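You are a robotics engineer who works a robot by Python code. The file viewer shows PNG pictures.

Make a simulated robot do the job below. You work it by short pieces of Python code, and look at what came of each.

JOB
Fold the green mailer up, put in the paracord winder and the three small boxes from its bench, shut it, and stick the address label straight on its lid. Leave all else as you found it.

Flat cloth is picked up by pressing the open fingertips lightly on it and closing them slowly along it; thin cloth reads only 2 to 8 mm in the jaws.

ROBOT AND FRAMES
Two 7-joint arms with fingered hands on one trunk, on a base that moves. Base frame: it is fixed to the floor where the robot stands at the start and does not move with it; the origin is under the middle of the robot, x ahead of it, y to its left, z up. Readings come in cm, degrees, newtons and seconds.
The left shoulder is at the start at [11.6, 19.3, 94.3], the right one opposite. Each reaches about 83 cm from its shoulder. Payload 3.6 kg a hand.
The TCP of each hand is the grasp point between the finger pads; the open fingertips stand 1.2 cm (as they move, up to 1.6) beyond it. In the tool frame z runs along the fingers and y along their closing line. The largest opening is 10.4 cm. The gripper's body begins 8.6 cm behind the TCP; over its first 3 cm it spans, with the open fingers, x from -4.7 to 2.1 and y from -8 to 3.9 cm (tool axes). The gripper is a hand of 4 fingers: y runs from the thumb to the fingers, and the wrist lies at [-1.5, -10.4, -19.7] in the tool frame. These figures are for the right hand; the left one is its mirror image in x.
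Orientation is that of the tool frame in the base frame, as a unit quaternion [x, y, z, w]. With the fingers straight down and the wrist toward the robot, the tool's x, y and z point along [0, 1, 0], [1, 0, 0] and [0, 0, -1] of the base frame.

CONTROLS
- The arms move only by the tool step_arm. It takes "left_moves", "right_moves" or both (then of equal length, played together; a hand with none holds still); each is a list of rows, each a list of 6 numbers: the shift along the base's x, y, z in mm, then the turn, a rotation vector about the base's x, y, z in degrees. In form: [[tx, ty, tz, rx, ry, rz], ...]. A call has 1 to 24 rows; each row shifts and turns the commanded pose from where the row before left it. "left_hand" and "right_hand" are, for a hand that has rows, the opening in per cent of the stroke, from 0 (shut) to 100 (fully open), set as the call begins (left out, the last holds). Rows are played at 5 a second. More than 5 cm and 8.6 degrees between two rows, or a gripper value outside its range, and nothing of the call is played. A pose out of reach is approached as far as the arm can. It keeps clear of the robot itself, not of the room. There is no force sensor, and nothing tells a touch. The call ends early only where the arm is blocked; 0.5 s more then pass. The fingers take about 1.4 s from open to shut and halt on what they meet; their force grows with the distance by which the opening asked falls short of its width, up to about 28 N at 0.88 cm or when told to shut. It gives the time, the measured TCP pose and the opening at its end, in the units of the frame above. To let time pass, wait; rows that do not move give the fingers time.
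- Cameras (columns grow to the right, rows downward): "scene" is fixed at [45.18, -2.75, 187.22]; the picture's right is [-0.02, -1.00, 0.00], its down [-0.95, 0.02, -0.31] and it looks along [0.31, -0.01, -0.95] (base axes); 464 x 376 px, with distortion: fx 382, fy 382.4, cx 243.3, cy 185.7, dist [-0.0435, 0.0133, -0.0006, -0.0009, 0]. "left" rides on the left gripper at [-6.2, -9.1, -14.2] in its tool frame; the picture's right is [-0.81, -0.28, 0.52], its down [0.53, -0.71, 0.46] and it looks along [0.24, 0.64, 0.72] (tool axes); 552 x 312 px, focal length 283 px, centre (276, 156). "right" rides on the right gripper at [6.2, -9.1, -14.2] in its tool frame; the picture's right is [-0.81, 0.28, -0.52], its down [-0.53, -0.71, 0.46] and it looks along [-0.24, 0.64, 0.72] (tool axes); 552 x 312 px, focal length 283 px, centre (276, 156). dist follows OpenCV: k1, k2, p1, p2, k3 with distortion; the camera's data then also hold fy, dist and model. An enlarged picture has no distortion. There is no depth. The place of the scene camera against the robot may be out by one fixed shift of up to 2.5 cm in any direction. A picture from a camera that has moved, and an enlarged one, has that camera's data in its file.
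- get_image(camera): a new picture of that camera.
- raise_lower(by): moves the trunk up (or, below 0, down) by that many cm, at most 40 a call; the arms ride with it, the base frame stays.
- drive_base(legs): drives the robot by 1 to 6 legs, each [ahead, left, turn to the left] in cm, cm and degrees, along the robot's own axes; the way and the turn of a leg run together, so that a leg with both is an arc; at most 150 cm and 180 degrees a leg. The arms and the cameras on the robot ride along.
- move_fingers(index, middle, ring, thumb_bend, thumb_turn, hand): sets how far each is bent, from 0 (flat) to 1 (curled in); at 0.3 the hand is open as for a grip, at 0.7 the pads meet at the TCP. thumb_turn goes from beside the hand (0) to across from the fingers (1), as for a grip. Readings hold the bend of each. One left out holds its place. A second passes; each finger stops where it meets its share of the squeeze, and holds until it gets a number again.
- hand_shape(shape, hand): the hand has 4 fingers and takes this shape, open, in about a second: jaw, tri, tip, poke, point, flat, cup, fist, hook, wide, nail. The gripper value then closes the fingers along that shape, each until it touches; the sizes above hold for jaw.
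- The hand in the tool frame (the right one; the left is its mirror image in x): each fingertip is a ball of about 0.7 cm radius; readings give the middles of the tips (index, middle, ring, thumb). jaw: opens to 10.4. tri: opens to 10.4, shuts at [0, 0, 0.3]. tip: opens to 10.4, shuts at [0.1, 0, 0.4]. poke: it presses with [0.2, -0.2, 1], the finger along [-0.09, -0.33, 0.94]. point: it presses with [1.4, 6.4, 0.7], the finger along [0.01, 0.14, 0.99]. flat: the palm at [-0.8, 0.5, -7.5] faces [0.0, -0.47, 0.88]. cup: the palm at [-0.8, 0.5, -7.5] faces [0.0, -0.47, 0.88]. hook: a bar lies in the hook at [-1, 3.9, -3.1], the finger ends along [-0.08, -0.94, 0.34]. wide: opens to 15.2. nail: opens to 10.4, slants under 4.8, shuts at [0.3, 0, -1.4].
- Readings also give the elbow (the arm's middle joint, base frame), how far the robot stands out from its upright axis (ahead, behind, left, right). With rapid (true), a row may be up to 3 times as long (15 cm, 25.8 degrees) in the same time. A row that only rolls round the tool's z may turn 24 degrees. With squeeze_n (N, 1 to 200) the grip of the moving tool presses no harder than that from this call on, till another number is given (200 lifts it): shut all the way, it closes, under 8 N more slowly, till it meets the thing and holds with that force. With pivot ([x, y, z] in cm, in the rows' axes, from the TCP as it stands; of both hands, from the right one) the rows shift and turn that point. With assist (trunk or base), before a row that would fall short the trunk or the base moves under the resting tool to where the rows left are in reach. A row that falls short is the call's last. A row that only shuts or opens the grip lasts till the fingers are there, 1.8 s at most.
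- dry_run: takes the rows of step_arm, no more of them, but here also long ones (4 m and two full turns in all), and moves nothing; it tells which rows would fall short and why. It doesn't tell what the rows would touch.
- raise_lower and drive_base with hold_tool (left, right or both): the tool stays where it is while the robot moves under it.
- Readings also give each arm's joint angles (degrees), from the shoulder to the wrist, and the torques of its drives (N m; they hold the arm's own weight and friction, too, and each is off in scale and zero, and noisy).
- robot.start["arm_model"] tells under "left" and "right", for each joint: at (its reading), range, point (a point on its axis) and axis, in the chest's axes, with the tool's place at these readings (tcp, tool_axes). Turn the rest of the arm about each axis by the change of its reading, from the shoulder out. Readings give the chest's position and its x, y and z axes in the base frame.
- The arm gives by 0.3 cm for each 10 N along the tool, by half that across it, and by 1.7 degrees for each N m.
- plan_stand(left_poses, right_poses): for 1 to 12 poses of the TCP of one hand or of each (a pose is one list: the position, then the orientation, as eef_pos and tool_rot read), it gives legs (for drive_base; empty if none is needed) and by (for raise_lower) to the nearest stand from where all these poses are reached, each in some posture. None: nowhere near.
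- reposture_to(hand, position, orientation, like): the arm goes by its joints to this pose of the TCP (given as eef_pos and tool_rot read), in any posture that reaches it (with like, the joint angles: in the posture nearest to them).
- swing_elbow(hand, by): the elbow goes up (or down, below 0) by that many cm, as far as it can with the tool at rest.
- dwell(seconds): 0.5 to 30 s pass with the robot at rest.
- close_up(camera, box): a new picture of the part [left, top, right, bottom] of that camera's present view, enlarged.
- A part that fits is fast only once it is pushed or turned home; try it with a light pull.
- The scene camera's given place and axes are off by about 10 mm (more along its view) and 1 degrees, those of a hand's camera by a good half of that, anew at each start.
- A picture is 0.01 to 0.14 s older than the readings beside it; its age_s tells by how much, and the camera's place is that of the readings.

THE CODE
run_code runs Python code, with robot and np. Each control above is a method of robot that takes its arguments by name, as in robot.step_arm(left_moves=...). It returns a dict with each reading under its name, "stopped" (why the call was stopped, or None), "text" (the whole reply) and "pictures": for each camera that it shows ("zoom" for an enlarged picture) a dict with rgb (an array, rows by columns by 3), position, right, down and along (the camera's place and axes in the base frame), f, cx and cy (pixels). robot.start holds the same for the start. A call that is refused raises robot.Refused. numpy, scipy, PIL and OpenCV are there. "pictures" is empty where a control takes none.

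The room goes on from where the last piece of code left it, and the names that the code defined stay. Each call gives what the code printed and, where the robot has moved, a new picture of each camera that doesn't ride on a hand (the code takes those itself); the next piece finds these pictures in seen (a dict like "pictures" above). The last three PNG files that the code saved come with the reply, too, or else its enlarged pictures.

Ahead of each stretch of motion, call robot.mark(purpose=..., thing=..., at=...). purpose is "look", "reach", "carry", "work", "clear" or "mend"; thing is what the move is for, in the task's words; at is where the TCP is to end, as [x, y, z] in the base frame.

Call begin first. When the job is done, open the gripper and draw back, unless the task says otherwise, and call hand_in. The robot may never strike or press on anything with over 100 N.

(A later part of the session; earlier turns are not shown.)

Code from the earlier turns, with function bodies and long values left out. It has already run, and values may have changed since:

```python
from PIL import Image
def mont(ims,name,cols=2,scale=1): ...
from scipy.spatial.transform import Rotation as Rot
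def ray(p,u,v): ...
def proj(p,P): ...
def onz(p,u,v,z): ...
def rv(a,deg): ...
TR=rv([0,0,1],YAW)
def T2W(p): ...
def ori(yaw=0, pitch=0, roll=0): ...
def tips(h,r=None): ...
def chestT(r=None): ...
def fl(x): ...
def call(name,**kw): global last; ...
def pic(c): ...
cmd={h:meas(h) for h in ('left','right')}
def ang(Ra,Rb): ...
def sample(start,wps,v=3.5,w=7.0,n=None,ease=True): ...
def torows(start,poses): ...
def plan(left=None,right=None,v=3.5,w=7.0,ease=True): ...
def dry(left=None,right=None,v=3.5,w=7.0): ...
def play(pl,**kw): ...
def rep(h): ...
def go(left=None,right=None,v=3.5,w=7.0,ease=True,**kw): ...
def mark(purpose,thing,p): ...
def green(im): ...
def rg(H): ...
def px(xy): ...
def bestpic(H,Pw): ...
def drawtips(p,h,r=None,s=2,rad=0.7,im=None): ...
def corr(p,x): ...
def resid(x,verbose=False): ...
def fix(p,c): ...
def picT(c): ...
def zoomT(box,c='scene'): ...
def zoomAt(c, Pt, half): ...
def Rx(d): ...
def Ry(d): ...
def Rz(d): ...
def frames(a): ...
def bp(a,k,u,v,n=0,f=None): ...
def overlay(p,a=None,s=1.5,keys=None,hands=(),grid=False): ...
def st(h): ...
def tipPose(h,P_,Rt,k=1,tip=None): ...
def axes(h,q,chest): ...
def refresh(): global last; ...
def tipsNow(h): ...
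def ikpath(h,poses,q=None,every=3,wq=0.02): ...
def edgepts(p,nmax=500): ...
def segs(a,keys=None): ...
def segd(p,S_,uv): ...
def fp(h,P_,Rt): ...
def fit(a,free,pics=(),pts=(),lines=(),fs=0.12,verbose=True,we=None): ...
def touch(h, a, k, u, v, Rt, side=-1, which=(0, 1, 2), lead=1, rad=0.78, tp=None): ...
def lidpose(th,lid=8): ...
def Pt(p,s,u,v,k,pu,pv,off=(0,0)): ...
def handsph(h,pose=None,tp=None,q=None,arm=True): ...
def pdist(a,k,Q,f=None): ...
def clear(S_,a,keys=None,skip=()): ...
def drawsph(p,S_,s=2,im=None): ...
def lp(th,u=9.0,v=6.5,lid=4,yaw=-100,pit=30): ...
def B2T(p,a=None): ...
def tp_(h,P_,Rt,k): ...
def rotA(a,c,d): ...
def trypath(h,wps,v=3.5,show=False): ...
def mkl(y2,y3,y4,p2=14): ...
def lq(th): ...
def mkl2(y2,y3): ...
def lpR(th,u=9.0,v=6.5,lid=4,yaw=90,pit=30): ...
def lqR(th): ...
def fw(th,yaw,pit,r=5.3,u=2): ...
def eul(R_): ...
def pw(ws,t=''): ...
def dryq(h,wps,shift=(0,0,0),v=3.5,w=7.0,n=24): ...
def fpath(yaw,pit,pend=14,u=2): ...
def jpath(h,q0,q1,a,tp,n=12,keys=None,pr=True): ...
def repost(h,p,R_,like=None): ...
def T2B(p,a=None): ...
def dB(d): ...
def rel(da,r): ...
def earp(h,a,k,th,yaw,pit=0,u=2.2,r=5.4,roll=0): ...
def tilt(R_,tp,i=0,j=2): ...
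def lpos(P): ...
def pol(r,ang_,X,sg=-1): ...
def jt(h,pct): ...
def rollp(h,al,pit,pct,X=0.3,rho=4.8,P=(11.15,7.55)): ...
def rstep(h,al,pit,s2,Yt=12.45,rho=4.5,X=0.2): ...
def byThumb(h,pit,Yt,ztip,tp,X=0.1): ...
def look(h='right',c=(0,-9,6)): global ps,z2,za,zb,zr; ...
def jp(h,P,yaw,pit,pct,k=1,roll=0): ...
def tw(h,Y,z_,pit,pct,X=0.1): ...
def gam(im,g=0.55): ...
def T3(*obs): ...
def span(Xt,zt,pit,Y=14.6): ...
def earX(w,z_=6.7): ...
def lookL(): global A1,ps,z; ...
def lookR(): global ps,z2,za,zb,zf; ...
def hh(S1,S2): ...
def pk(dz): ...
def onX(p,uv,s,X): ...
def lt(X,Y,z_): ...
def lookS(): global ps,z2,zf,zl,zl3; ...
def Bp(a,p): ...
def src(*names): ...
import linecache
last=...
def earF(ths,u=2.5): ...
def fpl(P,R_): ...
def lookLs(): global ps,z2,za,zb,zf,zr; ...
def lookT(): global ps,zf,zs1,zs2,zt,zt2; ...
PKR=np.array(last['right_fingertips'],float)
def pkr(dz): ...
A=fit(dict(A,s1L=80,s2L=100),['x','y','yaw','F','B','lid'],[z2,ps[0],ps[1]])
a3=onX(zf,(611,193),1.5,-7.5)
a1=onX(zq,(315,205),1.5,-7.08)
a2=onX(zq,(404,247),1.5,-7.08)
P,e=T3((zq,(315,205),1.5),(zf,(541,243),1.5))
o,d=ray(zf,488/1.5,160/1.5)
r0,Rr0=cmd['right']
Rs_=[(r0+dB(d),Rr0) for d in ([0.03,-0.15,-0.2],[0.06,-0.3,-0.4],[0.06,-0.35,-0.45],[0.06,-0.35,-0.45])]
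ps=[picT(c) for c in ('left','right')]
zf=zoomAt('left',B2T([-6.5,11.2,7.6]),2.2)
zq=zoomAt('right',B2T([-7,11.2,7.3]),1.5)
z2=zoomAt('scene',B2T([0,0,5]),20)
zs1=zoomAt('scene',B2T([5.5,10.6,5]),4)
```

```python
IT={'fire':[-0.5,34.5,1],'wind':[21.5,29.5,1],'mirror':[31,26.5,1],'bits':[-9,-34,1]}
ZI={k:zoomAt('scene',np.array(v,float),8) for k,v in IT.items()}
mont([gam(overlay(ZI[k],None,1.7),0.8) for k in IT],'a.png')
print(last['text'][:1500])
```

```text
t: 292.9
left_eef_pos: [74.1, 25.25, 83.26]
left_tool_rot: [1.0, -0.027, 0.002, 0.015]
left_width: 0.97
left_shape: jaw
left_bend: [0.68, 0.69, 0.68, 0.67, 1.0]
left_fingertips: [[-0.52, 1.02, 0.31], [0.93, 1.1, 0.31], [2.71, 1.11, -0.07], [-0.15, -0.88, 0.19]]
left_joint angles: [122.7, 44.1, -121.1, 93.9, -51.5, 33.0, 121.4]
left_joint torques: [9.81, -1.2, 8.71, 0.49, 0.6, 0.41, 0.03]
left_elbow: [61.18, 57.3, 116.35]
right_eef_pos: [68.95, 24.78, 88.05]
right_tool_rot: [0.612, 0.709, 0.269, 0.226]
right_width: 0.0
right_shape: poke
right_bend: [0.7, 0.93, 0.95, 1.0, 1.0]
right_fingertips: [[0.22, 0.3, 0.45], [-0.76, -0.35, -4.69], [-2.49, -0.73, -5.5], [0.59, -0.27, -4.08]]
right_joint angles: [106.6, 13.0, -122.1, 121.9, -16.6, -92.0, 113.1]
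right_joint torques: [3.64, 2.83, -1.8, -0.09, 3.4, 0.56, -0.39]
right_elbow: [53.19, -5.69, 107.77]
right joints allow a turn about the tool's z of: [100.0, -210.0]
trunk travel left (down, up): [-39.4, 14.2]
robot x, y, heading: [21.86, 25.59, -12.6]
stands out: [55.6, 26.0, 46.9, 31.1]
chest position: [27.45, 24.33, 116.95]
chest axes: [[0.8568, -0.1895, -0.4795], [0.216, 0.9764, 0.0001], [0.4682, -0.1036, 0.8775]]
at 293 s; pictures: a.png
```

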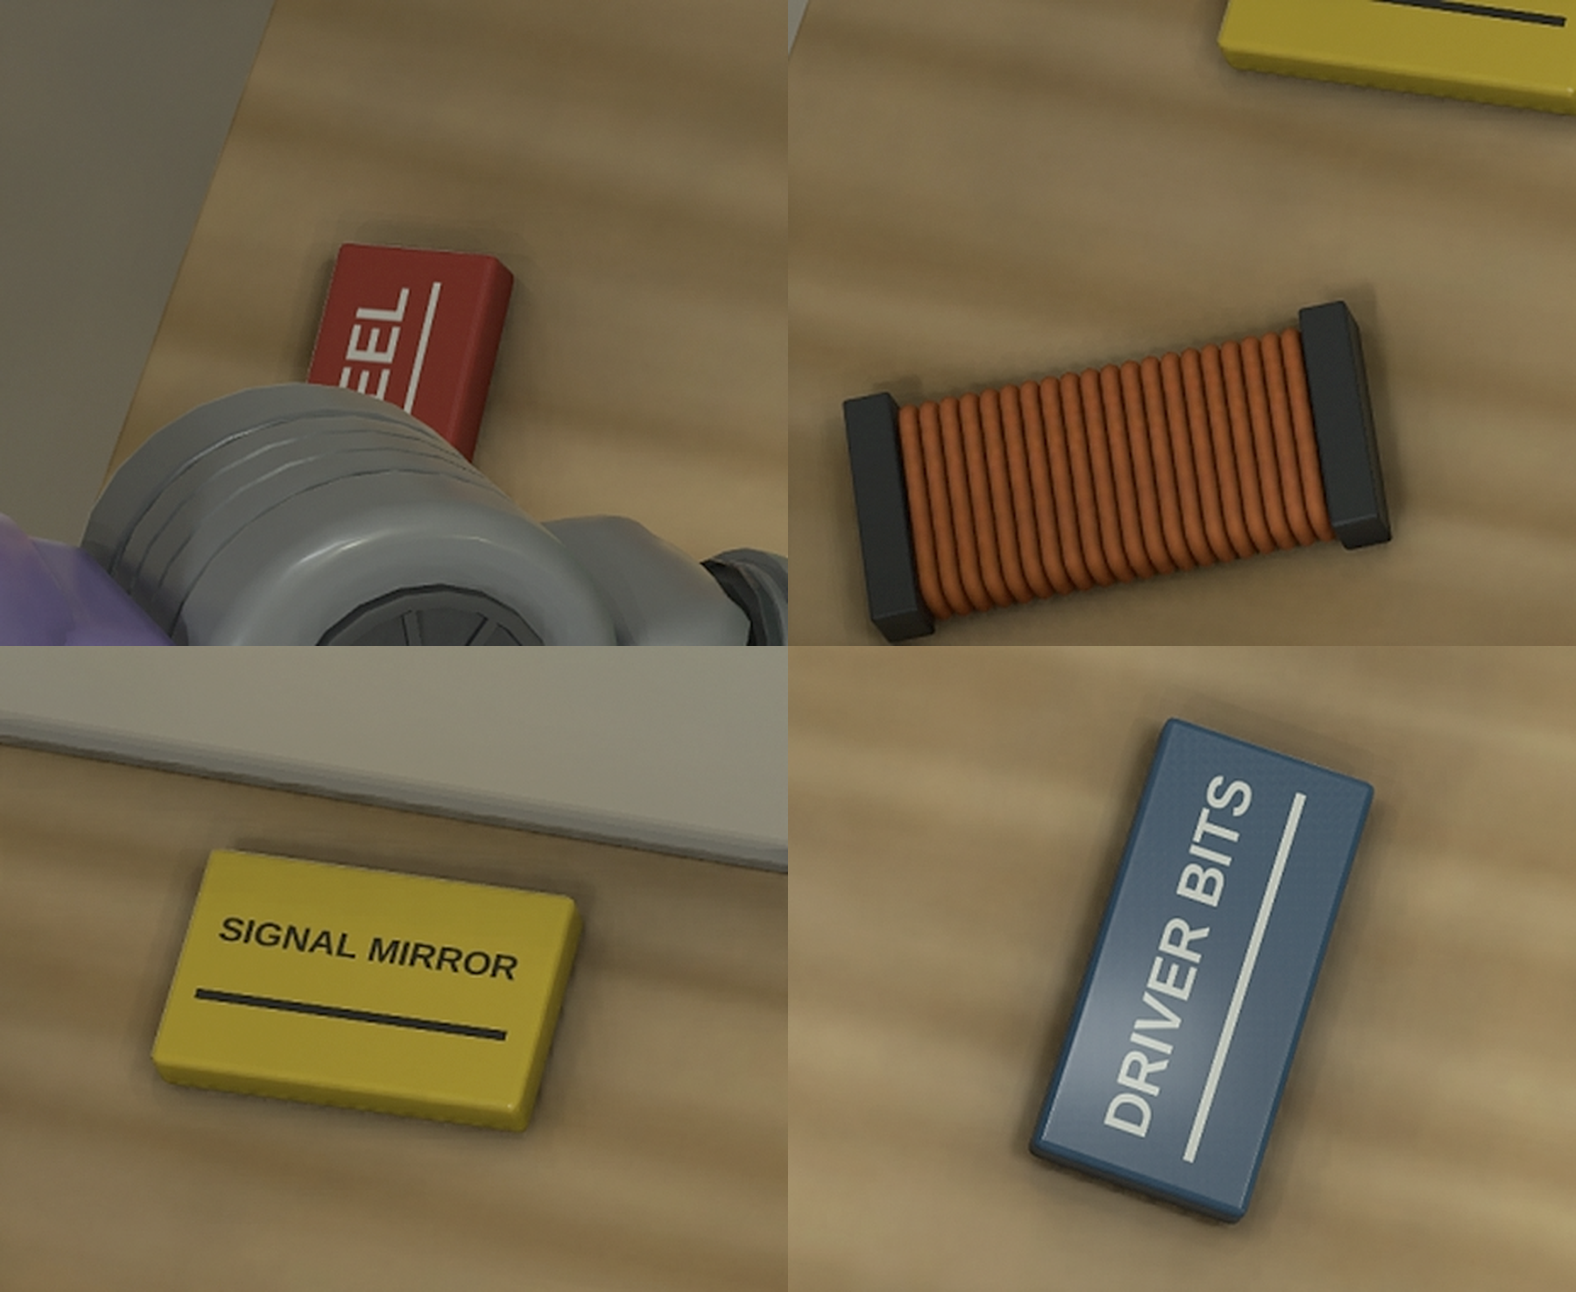

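```python
off={'fire':(0,0),'wind':(788,0),'mirror':(0,646),'bits':(788,646)}
def px(k,u,v): return (u-off[k][0])/1.7,(v-off[k][1])/1.7
def hgt(k,top,bot):
    b=onz(ZI[k],*px(k,*bot),-0.13); zs_=np.arange(0,4,0.02); d=[np.linalg.norm(onz(ZI[k],*px(k,*top),z_)[:2]-b[:2]) for z_ in zs_]; return zs_[np.argmin(d)],min(d)
print(hgt('wind',(1378,514),(1391,540)),hgt('wind',(874,618),(891,641)),hgt('mirror',(516,1110),(526,1133)),hgt('mirror',(151,1055),(162,1082)),hgt('bits',(1246,1213),(1241,1224)),hgt('fire',(497,256),(515,273)))
def rect(k,cs,z_,p=None,f=None):
    P=np.array([onz(p or ZI[k],*(f or px)(k,*c),z_) for c in cs]); c=P.mean(0); e1=((P[1]-P[0])+(P[2]-P[3]))/2; e2=((P[3]-P[0])+(P[2]-P[1]))/2
    print(k,'centre',c.round(2),'e1',np.linalg.norm(e1).round(2),np.degrees(np.arctan2(e1[1],e1[0])).round(1),'e2',np.linalg.norm(e2).round(2),np.degrees(np.arctan2(e2[1],e2[0])).round(1)); return P
PW=rect('wind',[(845,402),(1343,301),(1378,514),(874,618)],1.5)
rect('wind',[(900,405),(1298,326),(1330,520),(920,600)],1.3)
PM=rect('mirror',[(210,849),(574,896),(517,1110),(150,1056)],1.4)
PB=rect('bits',[(1168,716),(1376,788),(1246,1214),(1030,1143)],1.5)
print([onz(ZI['fire'],*px('fire',*c),1.5).round(2) for c in ((342,243),(497,256))])
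print([onz(ZI['mirror'],*px('mirror',*c),-0.13).round(2) for c in ((0,742),(786,872),(0,712),(786,843))])
print(PW.round(1),PM.round(1),PB.round(1))
```

```text
(np.float64(0.92), np.float64(0.03701974647499549)) (np.float64(0.84), np.float64(0.012541359569763405)) (np.float64(0.72), np.float64(0.010883375553806654)) (np.float64(0.8), np.float64(0.06838215436149028)) (np.float64(0.9400000000000001), np.float64(0.08262852561031665)) (np.float64(0.8200000000000001), np.float64(0.010236507286834437))
wind centre [17.89 29.76  1.5 ] e1 10.23 -65.5 e2 5.04 -155.4
wind centre [17.9 29.8  1.3] e1 8.25 -66.0 e2 4.56 -156.1
mirror centre [30.36 26.83  1.4 ] e1 7.69 -87.7 e2 5.04 -177.4
bits centre [ -8.93 -34.53   1.5 ] e1 4.48 -97.9 e2 9.3 171.7
[array([ 0.9, 35.8,  1.5]), array([ 1.25, 32.55,  1.5 ])]
[array([35.29, 36.65, -0.13]), array([35.44, 19.57, -0.13]), array([36.01, 36.87, -0.13]), array([36.12, 19.75, -0.13])]
[[18.1 35.5  1.5]
 [22.3 26.2  1.5]
 [17.7 24.1  1.5]
 [13.5 33.4  1.5]] [[32.7 30.8  1.4]
 [33.1 23.1  1.4]
 [28.  22.9  1.4]
 [27.7 30.6  1.4]] [[ -4.  -33.    1.5]
 [ -4.7 -37.4   1.5]
 [-13.8 -36.1   1.5]
 [-13.2 -31.6   1.5]]
at 293 s; pictures: none, as the robot has not moved
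```

```python
zw=zoomT([404,160,464,209]); zc=zoomT([70,35,170,116])
mont([gam(overlay(zw,None,1.7),0.7),gam(overlay(zc,None,1.7),0.7)],'a.png')
print(robot.start['text'][:1400])
def pose7(p,R_): return fl(T2W(p))+[float(x) for x in Rot.from_matrix(TR@R_).as_quat()]
def lean(yaw,l): return rv(Rz(yaw)@np.array([1.,0,0]),l*(1 if yaw<0 else -1)*(-1))@ori(yaw,0)
print((lean(-88,20)@np.array([1.5,-10.4,-19.7])).round(1))
for nm,R_ in (('acrossX',ori(2.5,1)),('Y20',lean(-87.5,20)),('Y35',lean(-87.5,35))):
    r_=robot.plan_stand(left_poses=[pose7([30.8,27.3,1.1],R_),pose7([29,27.3,6],R_)]); print(nm,r_['text'][:300])
r_=robot.plan_stand(left_poses=[pose7([18.2,30,1.1],ori(24.5,1))]); print(r_['text'][:300])
```

```text
t: 0.0
left_eef_pos: [51.81, 12.87, 106.95]
left_tool_rot: [0.707, 0.707, 0.0, 0.0]
left_width: 10.38
left_shape: jaw
left_bend: [0.3, 0.3, 0.3, 0.3, 0.97]
left_fingertips: [[-0.64, 5.78, 0.3], [1.11, 5.91, 0.35], [2.8, 6.06, 0.0], [-0.03, -5.94, 0.23]]
left_joint angles: [156.4, 34.8, -58.9, 96.8, 82.7, -115.2, 57.7]
left_joint torques: [9.66, -2.03, 7.25, -2.39, -0.5, 0.45, -0.06]
left_elbow: [35.43, 35.11, 107.42]
right_eef_pos: [42.86, -28.16, 107.87]
right_tool_rot: [0.707, 0.707, 0.0, 0.001]
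right_width: 10.35
right_shape: jaw
right_bend: [0.3, 0.3, 0.3, 0.3, 0.97]
right_fingertips: [[0.59, 5.82, 0.3], [-1.12, 5.93, 0.42], [-2.77, 5.91, 0.0], [0.01, -5.84, 0.23]]
right_joint angles: [168.7, 63.2, -64.2, 106.4, -81.7, 115.2, -134.9]
right_joint torques: [5.88, -6.34, 5.33, -1.53, -0.31, -0.84, 0.04]
right_elbow: [23.5, -45.94, 105.21]
trunk travel left (down, up): [-17.4, 36.2]
robot x, y, heading: [0.04, 0.06, 0.1]
stands out: [59.4, 29.8, 42.7, 53.2]
chest position: [10.23, 0.02, 95.51]
chest axes: [[0.7554, 0.0, -0.6553], [0.0, 1.0, 0.0], [0.6553, 0.0, 0.7554]]
[ 7.8 10.7 18. ]
acrossX legs: [[30.0, 7.5, 0.0]]
by: 0.0
Y20 legs: [[37.5, 7.5, 0.0], [0.0, 0.0, -15.0]]
by: -10.0
Y35 legs: [[37.5, 7.5, 0.0], [0.0, 0.0, -15.0]]
by: -10.0
legs: [[15.0, 0.0, 0.0]]
by: -10.0
at 293 s; pictures: scene, a.png
```

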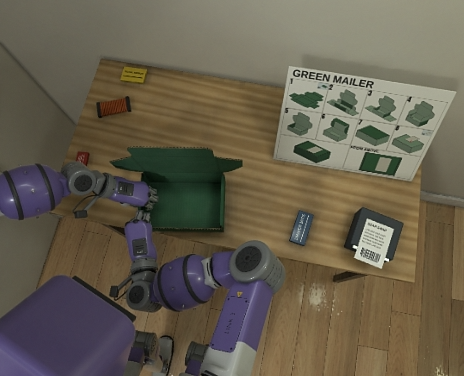

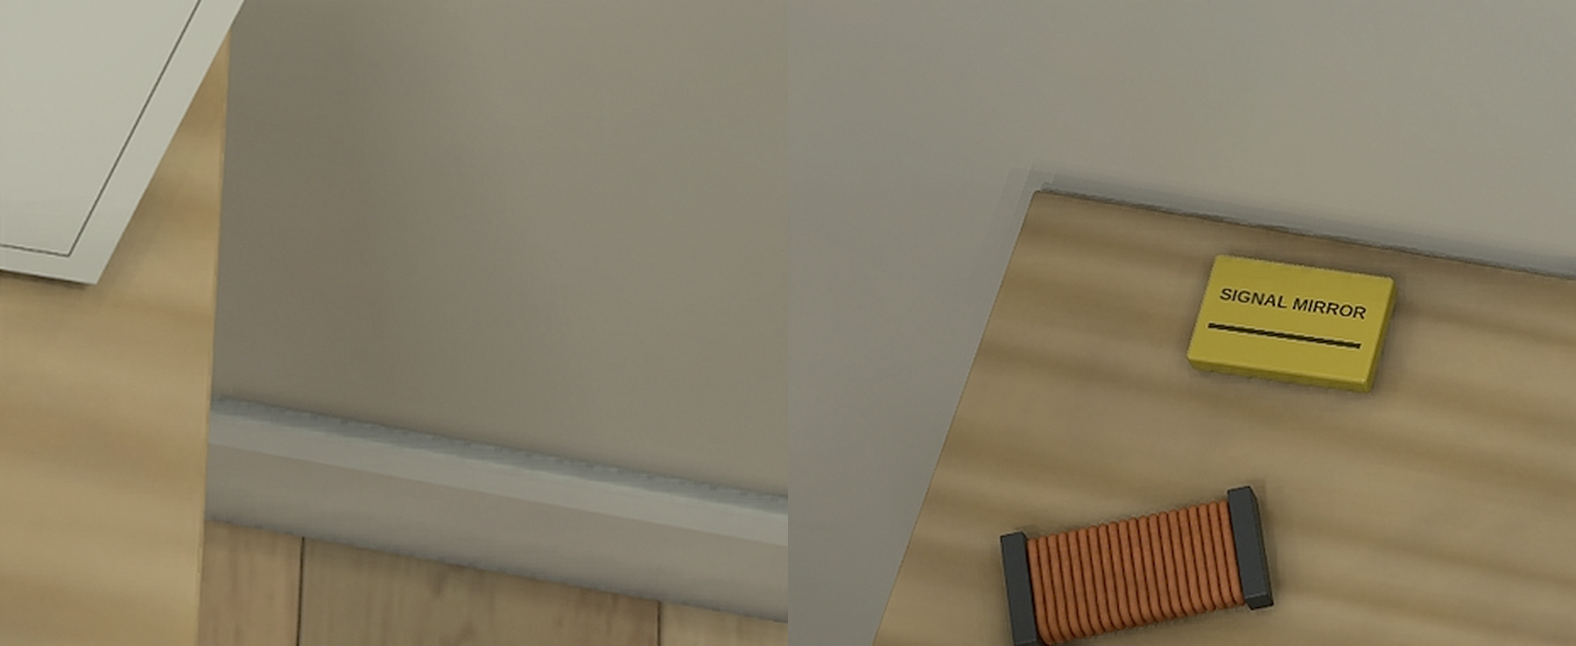

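```python
for u,v in ((300,535),(660,600)): print(onz(zw,u/1.7,v/1.7,-80.2).round(1))
for hgt_ in (6,8,10): print(hgt_,[onz(zw,u/1.7,v/1.7,-80.2+hgt_).round(1) for u,v in ((300,458),(300,425))])
def lean(yaw,l): return rv(Rz(yaw)@np.array([1.,0,0]),l*(1 if yaw<0 else -1)*(-1)*-1)@ori(yaw,0)
print((lean(-88,20)@np.array([1.5,-10.4,-19.7])).round(1))
for nm,R_ in (('Y20',lean(-87.5,20)),('Y35',lean(-87.5,35)),('Y50',lean(-87.5,50))):
    r_=robot.plan_stand(left_poses=[pose7([30.8,27.3,1.1],R_),pose7([29,27.3,6],R_)]); print(nm,r_['text'][:300])
cT=chestT(); print(cT)
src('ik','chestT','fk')
```

```text
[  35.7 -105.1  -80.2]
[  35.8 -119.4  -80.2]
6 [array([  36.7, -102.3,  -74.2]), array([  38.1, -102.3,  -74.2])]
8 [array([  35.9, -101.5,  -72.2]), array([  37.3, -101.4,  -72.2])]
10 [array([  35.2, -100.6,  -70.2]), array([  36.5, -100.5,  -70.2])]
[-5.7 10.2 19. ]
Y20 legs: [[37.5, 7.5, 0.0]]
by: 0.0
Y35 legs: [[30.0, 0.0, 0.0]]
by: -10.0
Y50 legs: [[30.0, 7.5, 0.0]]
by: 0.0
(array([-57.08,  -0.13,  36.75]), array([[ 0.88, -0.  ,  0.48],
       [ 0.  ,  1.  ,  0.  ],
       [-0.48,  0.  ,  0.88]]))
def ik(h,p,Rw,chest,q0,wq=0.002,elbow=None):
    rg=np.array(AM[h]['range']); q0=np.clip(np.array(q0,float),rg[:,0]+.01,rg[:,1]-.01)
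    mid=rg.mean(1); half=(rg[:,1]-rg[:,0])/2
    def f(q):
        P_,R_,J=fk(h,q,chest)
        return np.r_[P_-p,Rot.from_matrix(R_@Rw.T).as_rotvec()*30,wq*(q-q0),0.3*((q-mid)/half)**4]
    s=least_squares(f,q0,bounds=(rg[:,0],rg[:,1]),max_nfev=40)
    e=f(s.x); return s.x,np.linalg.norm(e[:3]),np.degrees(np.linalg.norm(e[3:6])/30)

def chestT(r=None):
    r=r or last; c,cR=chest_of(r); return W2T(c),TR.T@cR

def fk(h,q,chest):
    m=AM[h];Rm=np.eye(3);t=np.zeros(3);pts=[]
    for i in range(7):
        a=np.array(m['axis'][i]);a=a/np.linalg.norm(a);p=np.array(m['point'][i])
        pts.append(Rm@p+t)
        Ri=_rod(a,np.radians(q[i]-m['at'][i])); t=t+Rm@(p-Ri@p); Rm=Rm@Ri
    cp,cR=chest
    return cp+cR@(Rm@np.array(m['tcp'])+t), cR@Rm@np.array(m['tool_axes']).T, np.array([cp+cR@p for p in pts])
at 293 s; pictures: scene
```

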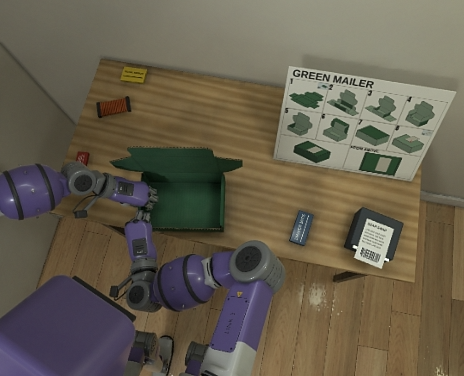

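```python
PB=rect('bits',[(1168,716),(1376,788),(1246,1214),(1030,1143)],0.9); cB=PB.mean(0); yB=82.0
l0,Rl0=cmd['left']; r0,Rr0=cmd['right']
RB=ori(yB,1.0)
hovB=np.array([cB[0]-0.5,cB[1],6.5])
rw=[(r0+[0,0,1.3],Rr0,0.7),(r0+[-1.0,-1.5,3.8],Rr0,2.2),(np.array([-17.5,-3,13.5]),ori(45,27)),(np.array([-14.5,-20,12.5]),ori(70,10)),(hovB,RB)]
t=dryq('right',rw); print(t); Q=trypath('right',rw)
Rs_=sample(cmd['right'],rw,v=4.0,w=7.5); n=len(Rs_)
pL=np.array([-6.3,11.0,3.1]); RL_=ori(-82,2)
Ls=[(l0,Rl0)]*2+[(l0+[0,0,0.17],Rl0)]*3+sample((l0+[0,0,0.17],Rl0),[(pL,RL_)],n=8); Ls+=[Ls[-1]]*(n-len(Ls)); print(n,len(Ls))
print(dryq('left',[(pL,RL_)]))
print([(clear(handsph('right',w,PKR,arm=False),A)[0][0],hh(handsph('right',w,PKR,arm=False),handsph('left',l,arm=False))[0]) for w,l in zip(Rs_,Ls)])
if t.startswith('every') and len(Ls)==n:
    mark('reach','driver bits box (right hand); green mailer further onto the bench (left hand)',hovB)
    r=play({'left':Ls,'right':Rs_},squeeze_n=16); st('left')
    r=call('hand_shape',hand='right',shape='jaw'); st('right')
    ps=[picT(c) for c in ('left','right')]
    z=zoomAt('scene',[-3,3,5],22)
    A1=fit(dict(A,x=-5,y=0,yaw=3,s1L=82,s2L=98),['x','y','yaw','F','B','lid','dL','dR'],[z,ps[0]])
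    mont([overlay(z,A1,1.5,hands=['left']),gam(overlay(zoomAt('scene',B2T([-5.5,10.6,5],A1),3.6),None,1.5)),overlay(ps[0],A1,1.5),overlay(ps[1],None,1.5,hands=['right'])],'a.png')
```

```text
bits centre [ -8.79 -34.59   0.9 ] e1 4.5 -97.9 e2 9.35 171.7
every row is in reach
right n 18 maxerr 0.3 at 10 maxstep [ 9.  9.  9. 10. 38. 16. 34.] min [ 106.   13. -147.   65.  -33.  -93.   83.] max [ 153.   63. -119.  138.    7.   64.  117.] end [ 128.   56. -127.   65.  -30.   64.   83.]
17 17
every row is in reach
[(-0.6, np.float64(1.1)), (-0.4, np.float64(1.2)), (0.9, np.float64(2.2)), (2.9, np.float64(3.0)), (3.5, np.float64(4.3)), (4.1, np.float64(6.6)), (4.9, np.float64(9.3)), (5.3, np.float64(12.3)), (5.1, np.float64(15.3)), (4.8, np.float64(18.3)), (4.8, np.float64(21.4)), (6.9, np.float64(24.6)), (9.4, np.float64(27.3)), (11.7, np.float64(29.8)), (14.0, np.float64(32.4)), (16.1, np.float64(35.2)), (17.4, np.float64(36.6))]
left t 298.7 at [-6.24 11.07  3.16] err [0.06 0.07 0.06] rot err [-0.2  0.  -0.1] w 0.79 q [117.2, 37.8, -113.7, 76.5, -45.1, 43.0, 111.5]
right t 298.7 at [ -9.2  -34.44   6.36] err [ 0.09  0.15 -0.14] rot err [ 0.3  0.4 -0.1] w 0.0 q [83.7, 55.4, -49.1, 64.7, 106.0, -85.0, -80.9]
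left bend [0.69, 0.7, 0.69, 0.67, 1.0] tips [[-0.66, 0.91, 0.37], [0.96, 0.88, 0.29], [2.7, 0.88, 0.05], [-0.12, -0.99, 0.21]] tq [12.23, -0.34, 10.53, -1.27, 0.6, -0.3, -0.04] 
 tipsT [[-6.77, 10.07, 2.83], [-5.17, 10.32, 2.9], [-3.45, 10.57, 3.14], [-6.5, 12.03, 2.91]]
right bend [0.33, 0.36, 0.34, 0.34, 0.98] tips [[0.43, 5.48, 0.39], [-1.11, 5.21, 0.57], [-2.81, 5.35, 0.18], [-0.01, -5.65, 0.29]] tq [10.58, 6.73, 7.74, 2.56, 0.74, -0.03, 0.03] 
 tipsT [[-8.87, -28.95, 6.08], [-7.38, -29.43, 5.88], [-5.68, -29.54, 6.27], [-10.0, -40.03, 5.98]]
{'x': -4.18, 'y': 0.03, 'yaw': 11.58, 'F': 84.04, 'B': 75.21, 'lid': 20.69, 'dL': 8.6, 'dR': 0.25} median res 0.039 n 600
at 300 s; pictures: scene, a.png
```

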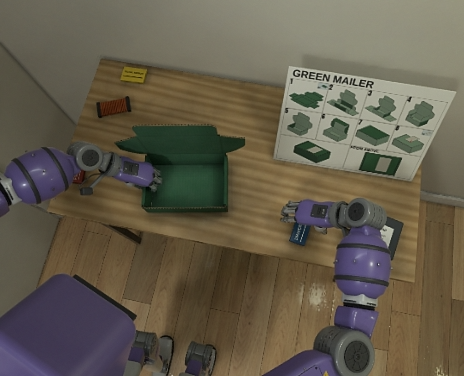

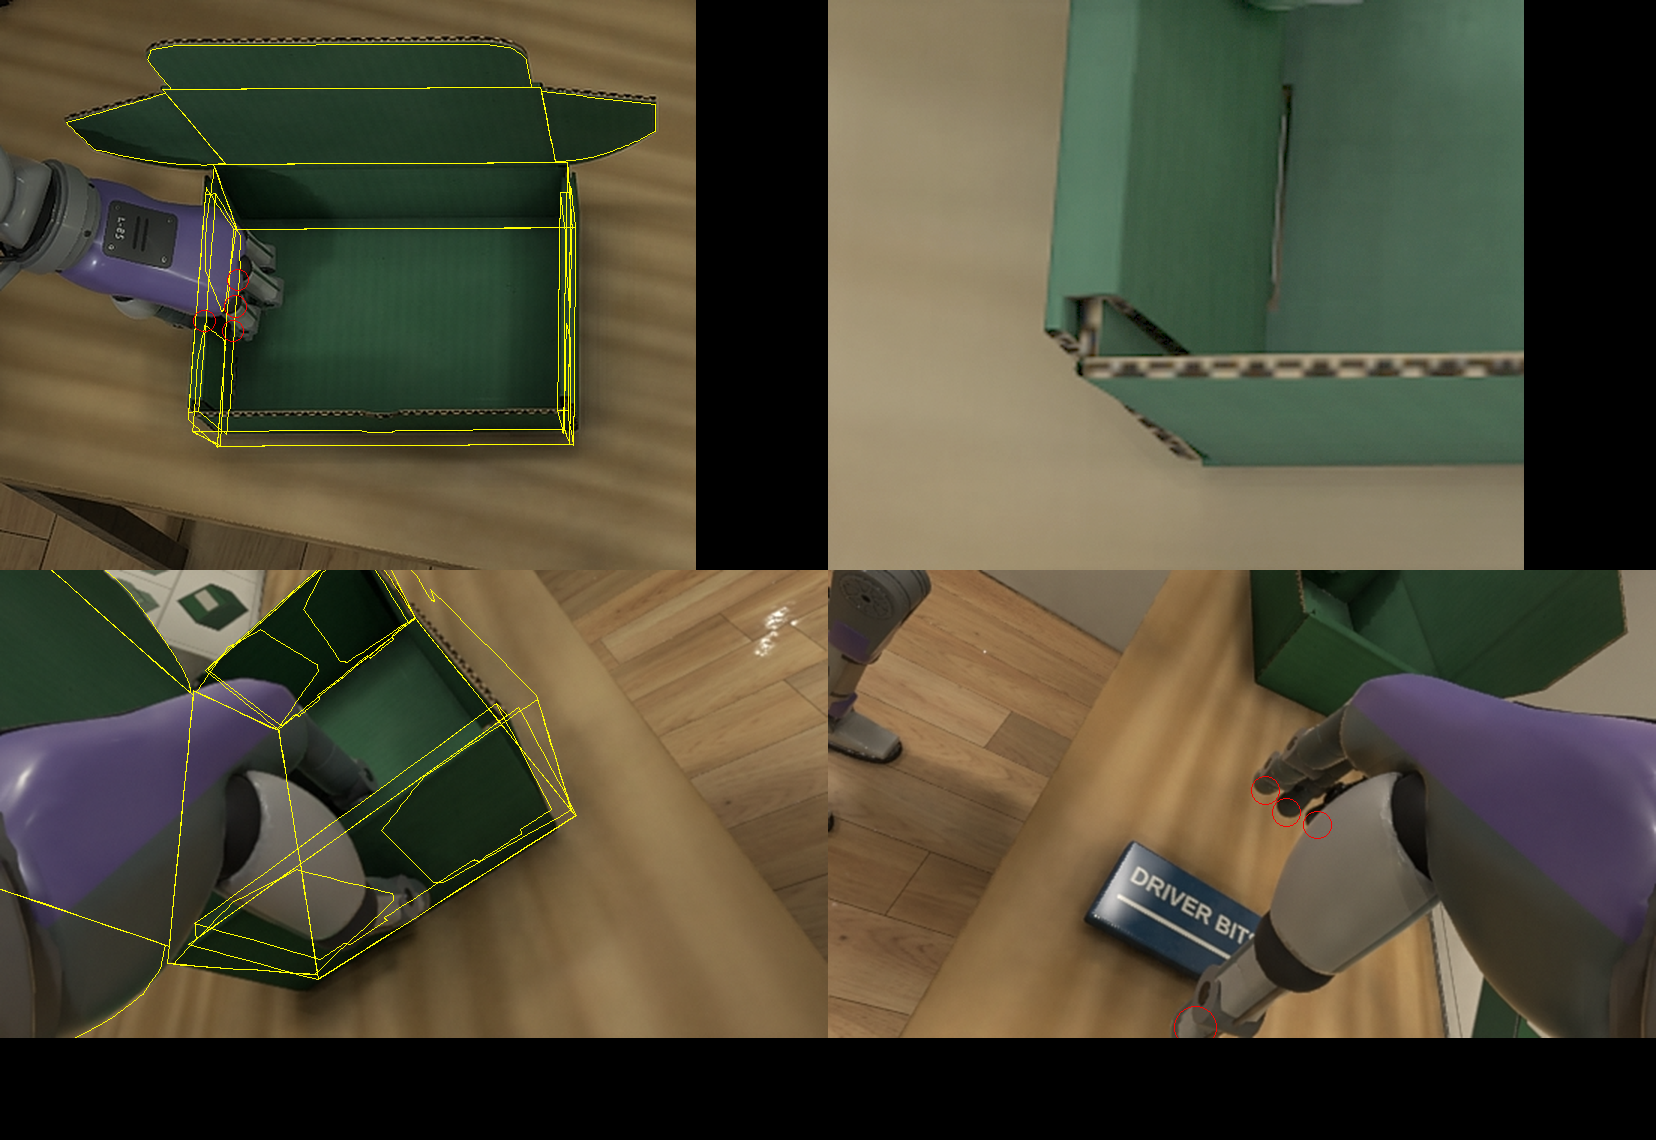

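```python
pts=[Pt(z,1.5,221,431,'base',11.52,-7.47),Pt(z,1.5,578,431,'base',-11.52,-7.47),Pt(z,1.5,200,415,'F',11.28,7.2),Pt(z,1.5,563,412,'F',-11.28,7.2),Pt(ps[0],1.5,318,420,'base',11.6,7.55)]
A1=fit(dict(A1,x=-3.4,F=87,B=86,lid=10),['x','y','yaw','F','B','lid','dL','dR'],[z,ps[0],ps[1]],pts)
A1=fit(A1,['x','y','yaw','F','B','lid','dL','dR'],[z,ps[0],ps[1]])
zB=zoomAt('right',[cB[0]-2,cB[1],0.5],7); zRw=zoomAt('right',B2T([-3.9,10.7,0.3],A1),5)
mont([overlay(z,A1,1.5,hands=['left']),gam(overlay(zB,None,1.5),.7),gam(overlay(ps[0],A1,1.5),.7),gam(overlay(ps[1],A1,1.5),.7)],'a.png')
print(proj(zB,PB)*1.5)
```

```text
{'x': -3.13, 'y': 0.22, 'yaw': 12.03, 'F': 86.79, 'B': 85.06, 'lid': 10.73, 'dL': 6.44, 'dR': 1.29} median res 0.018 n 739
{'x': -3.15, 'y': 0.23, 'yaw': 12.03, 'F': 87.24, 'B': 85.09, 'lid': 10.65, 'dL': 6.37, 'dR': 1.17} median res 0.045 n 729
[[771.   279.08]
 [711.46 515.15]
 [221.8  254.78]
 [348.86  24.97]]
at 300 s; pictures: a.png
```

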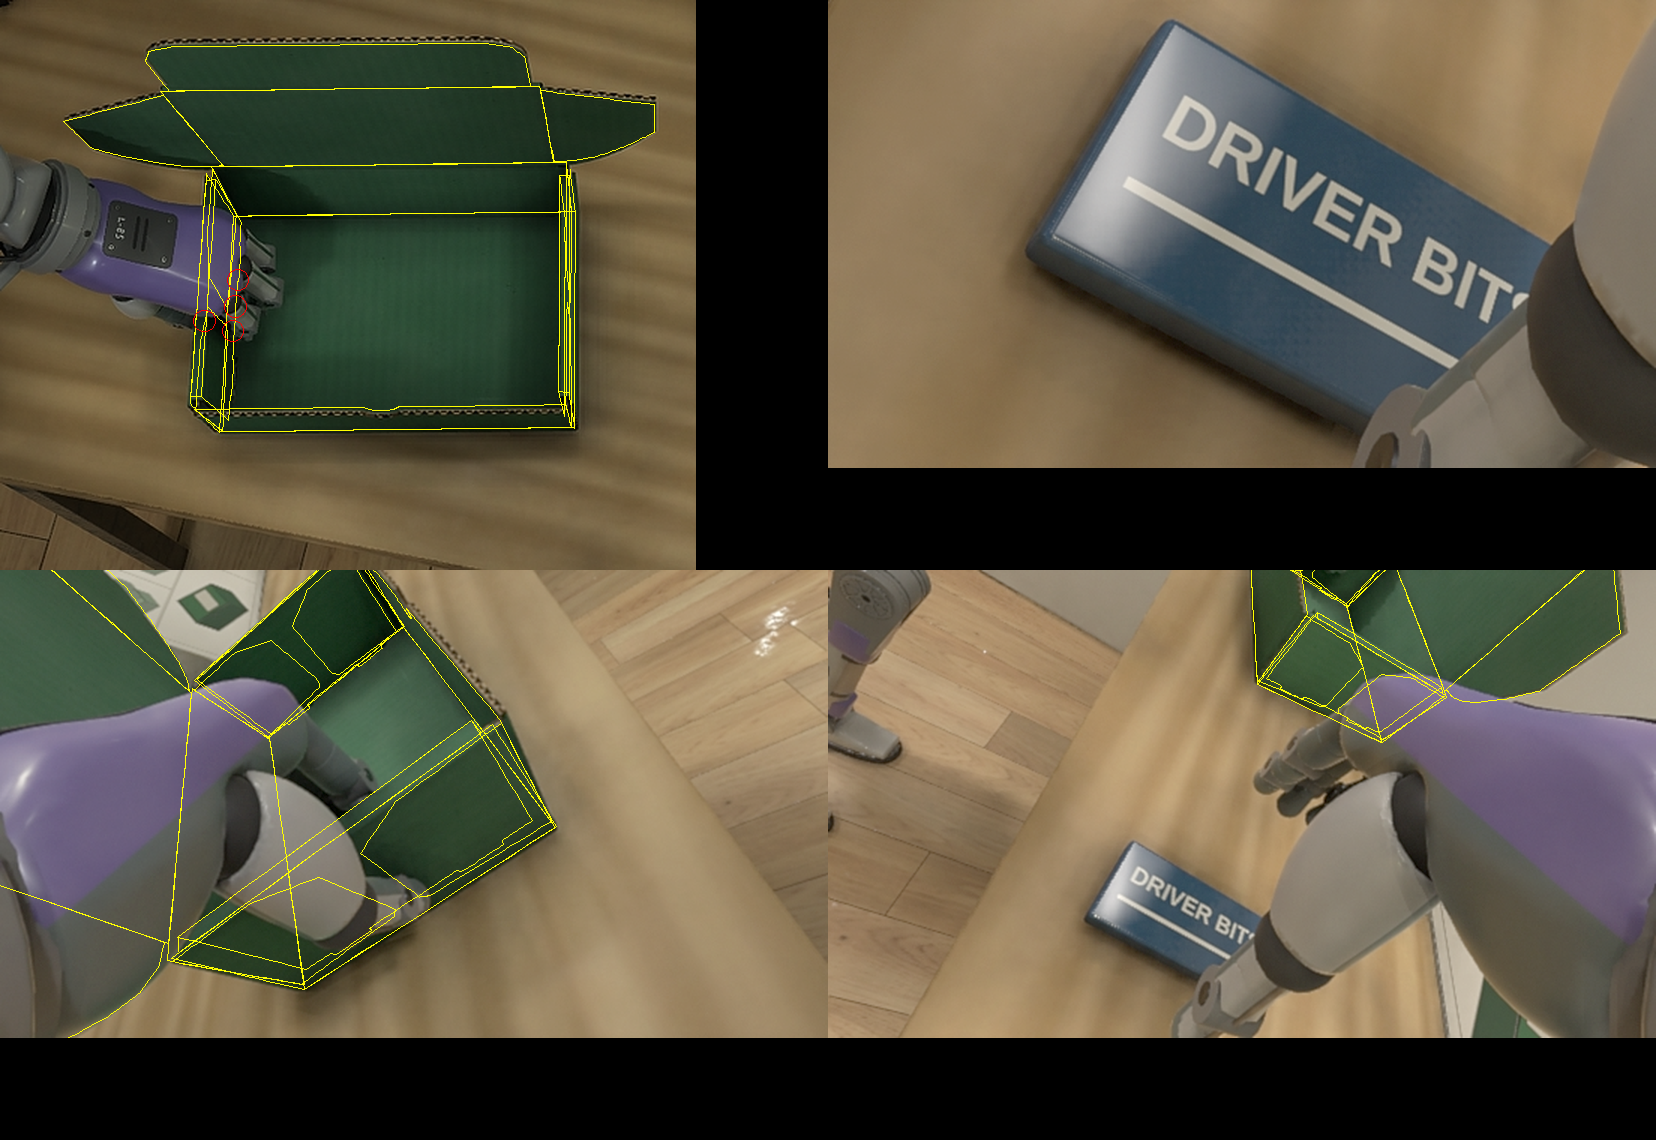

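```python
A=dict(A1)
for sc_,rc in (((1244,1212),(205,238)),((1031,1142),(343,21))):
    print(T3((ZI['bits'],px('bits',*sc_),1),(zB,rc,1.5)))
print(onz(zB,203/1.5,259/1.5,-0.13))
l0,Rl0=cmd['left']
gB=np.array([cB[0],cB[1],1.2])-RB@np.array([-0.5,0,0])*[1,1,0]
rw=[(gB+[0,0,1.6],RB,1.8),(gB,RB,0.7)]
lw=[(l0+[0.1,0,0],Rz(-11)@Rl0)]
print(dryq('right',rw+[(gB+[0,0,10],RB),(np.array([-7,-12,12]),ori(88,1)),(np.array([-5.2,-5.5,10]),ori(90,1)),(np.array([-5.2,-5.5,1.4]),ori(90,1))]),dryq('left',lw))
mark('reach','driver bits box',gB)
r=go(left=lw,right=rw,w=3,right_hand=62); st('right'); st('left')
ps=[picT(c) for c in ('left','right')]
z=zoomAt('scene',[-4,5,5],24)
A1=fit(rotA(A,l0[:2],-10),['x','y','yaw','F','B','lid'],[z,ps[0],ps[1]])
mont([overlay(z,A1,1.5,hands=['left']),gam(overlay(zoomAt('scene',gB,10),None,1.5,hands=['right']),.7),overlay(ps[0],A1,1.5),overlay(ps[1],None,1.5,hands=['right'])],'a.png')
```

```text
(array([-13.9 , -36.09,   1.21]), [0.17, 0.17])
(array([-13.2 , -31.69,   0.98]), [0.07, 0.07])
[-13.8  -35.98  -0.13]
every row is in reach every row is in reach
left t 301.4 at [-6.18 10.96  3.06] err [ 0.02 -0.04 -0.04] rot err [-0.2  0.2  0.1] w 0.75 q [114.6, 34.3, -109.8, 68.4, -42.8, 54.1, 99.6]
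right t 301.4 at [ -9.17 -34.54   1.23] err [ 0.11 -0.02  0.03] rot err [0.  0.3 0.1] w 6.5 q [79.7, 52.1, -49.1, 59.2, 104.5, -81.8, -86.9]
right bend [0.45, 0.45, 0.45, 0.45, 0.99] tips [[0.55, 3.88, 0.41], [-1.12, 4.0, 0.38], [-2.68, 4.01, -0.02], [0.0, -3.98, 0.33]] tq [9.94, 7.4, 7.5, 2.73, 0.74, 0.0, 0.02] 
 tipsT [[-9.18, -30.62, 0.89], [-7.51, -30.73, 0.91], [-5.97, -30.94, 1.31], [-9.72, -38.48, 0.83]]
left bend [0.69, 0.7, 0.7, 0.68, 1.0] tips [[-0.6, 1.03, 0.27], [0.98, 0.86, 0.21], [2.8, 0.75, 0.03], [-0.22, -1.01, 0.22]] tq [12.77, -0.55, 10.2, -0.9, 0.78, 0.01, -0.09] 
 tipsT [[-6.83, 9.95, 2.83], [-5.24, 10.05, 2.88], [-3.42, 10.07, 3.05], [-6.35, 11.97, 2.8]]
{'x': -4.18, 'y': -0.09, 'yaw': 6.44, 'F': 85.77, 'B': 84.43, 'lid': 11.31} median res 0.057 n 740
at 301 s; pictures: scene, a.png
```

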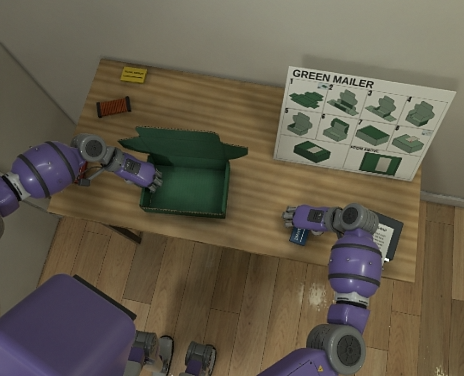

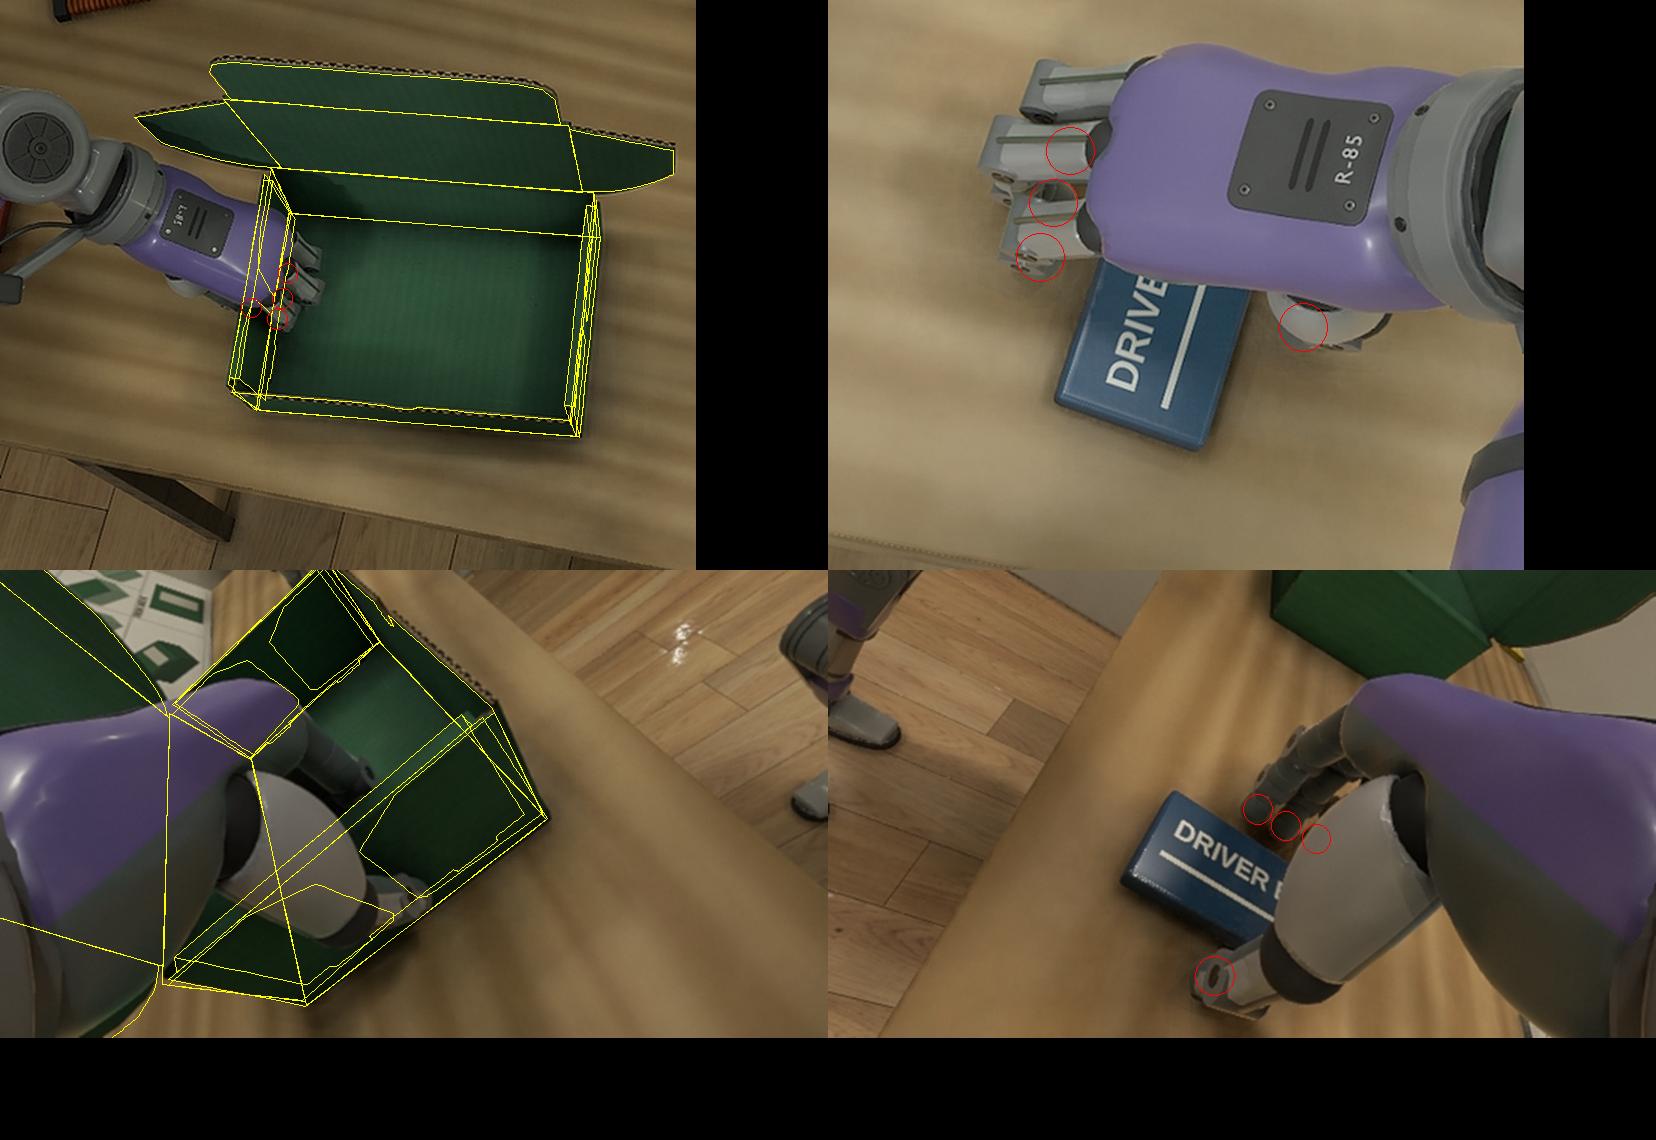

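```python
A=dict(A1); yb=A['yaw']
l0,Rl0=cmd['left']; r0,Rr0=cmd['right']
RF=ori(-85,1); hovF=np.array([-3.6,34.0,6.5])
lw=[(l0+[0,0,2],Rl0,1.4),(l0+[-0.6,0.3,7.2],ori(-88,1),3),(np.array([-6,20,11]),ori(-86,1)),(hovF,RF)]
t=dryq('left',lw); print(t); Q=trypath('left',lw)
Ls=[cmd['left']]*2+sample(cmd['left'],lw,v=3.8); n=len(Ls)
print([clear(handsph('left',w,jt('left',45),arm=False),A)[0] for w in Ls])
Rs_=[(r0+[0,0,-0.12],Rr0)]*n
if t.startswith('every'):
    mark('reach','fire steel box (left hand); grip driver bits box (right hand)',hovF)
    r=play({'left':Ls,'right':Rs_},left_hand=47,right_hand=0,squeeze_n=10); st('right'); st('left')
    ps=[picT(c) for c in ('left','right')]
    z=zoomAt('scene',[-4,12,3],28); zF=zoomAt('left',[-3.5,34,0.5],8)
    A1=fit(dict(A),['x','y','yaw','F','B','lid'],[z,ps[0],ps[1]])
    mont([overlay(z,A1,1.5,hands=['left']),gam(overlay(zoomAt('scene',B2T([0,10.6,4],A1),8.5),None,1.5)),overlay(zF,None,1.5,hands=['left']),overlay(ps[1],None,1.5,hands=['right'])],'a.png')
```

```text
every row is in reach
left n 11 maxerr 0.0 at 9 maxstep [ 4.  3.  1. 11.  1.  5.  7.] min [ 113.   35. -111.   36.  -46.   54.   79.] max [ 124.   48. -104.   79.  -39.   80.  112.] end [ 113.   43. -104.   36.  -39.   80.   79.]
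[(1.4, 'dL', 'wrist'), (1.4, 'dL', 'wrist'), (1.4, 'dL', 'wrist'), (1.4, 'dL', 'wrist'), (1.7, 'iL', 'f0'), (2.4, 'iL', 'f0'), (2.2, 'oL', 'f1'), (1.7, 'dL', 'palm'), (2.0, 'dL', 'f2'), (3.6, 'dL', 'f2'), (6.6, 'dL', 'f2'), (9.7, 'dL', 'f1'), (11.4, 'dL', 'f1')]
left t 304.4 at [-3.42 33.99  6.33] err [ 0.18 -0.01 -0.17] rot err [-0.1 -0.2 -0.1] w 4.83 q [112.5, 41.9, -104.6, 34.6, -38.4, 80.9, 78.3]
right t 304.4 at [ -9.18 -34.55   0.97] err [ 0.1  -0.02 -0.11] rot err [0.  0.4 0.1] w 3.92 q [79.7, 52.0, -49.2, 58.9, 104.4, -81.7, -87.0]
right bend [0.57, 0.57, 0.58, 0.55, 1.0] tips [[0.56, 2.32, 0.38], [-1.14, 2.41, 0.3], [-2.72, 2.28, 0.05], [0.04, -3.05, 0.26]] tq [9.64, 6.85, 6.84, 2.44, 0.69, -0.14, -0.01] 
 tipsT [[-9.42, -32.16, 0.63], [-7.72, -32.31, 0.7], [-6.17, -32.66, 0.94], [-9.64, -37.56, 0.66]]
left bend [0.52, 0.51, 0.51, 0.51, 1.0] tips [[-0.57, 3.05, 0.35], [1.11, 3.16, 0.39], [2.81, 3.16, 0.05], [0.02, -3.21, 0.25]] tq [12.89, 1.62, 5.98, -1.64, 0.59, 0.09, 0.04] 
 tipsT [[-3.72, 30.89, 6.04], [-2.04, 30.93, 6.01], [-0.35, 31.08, 6.35], [-3.67, 37.18, 6.02]]
{'x': -4.2, 'y': -0.1, 'yaw': 6.04, 'F': 78.19, 'B': 85.43, 'lid': 10.17} median res 0.058 n 631
at 304 s; pictures: scene, a.png
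```

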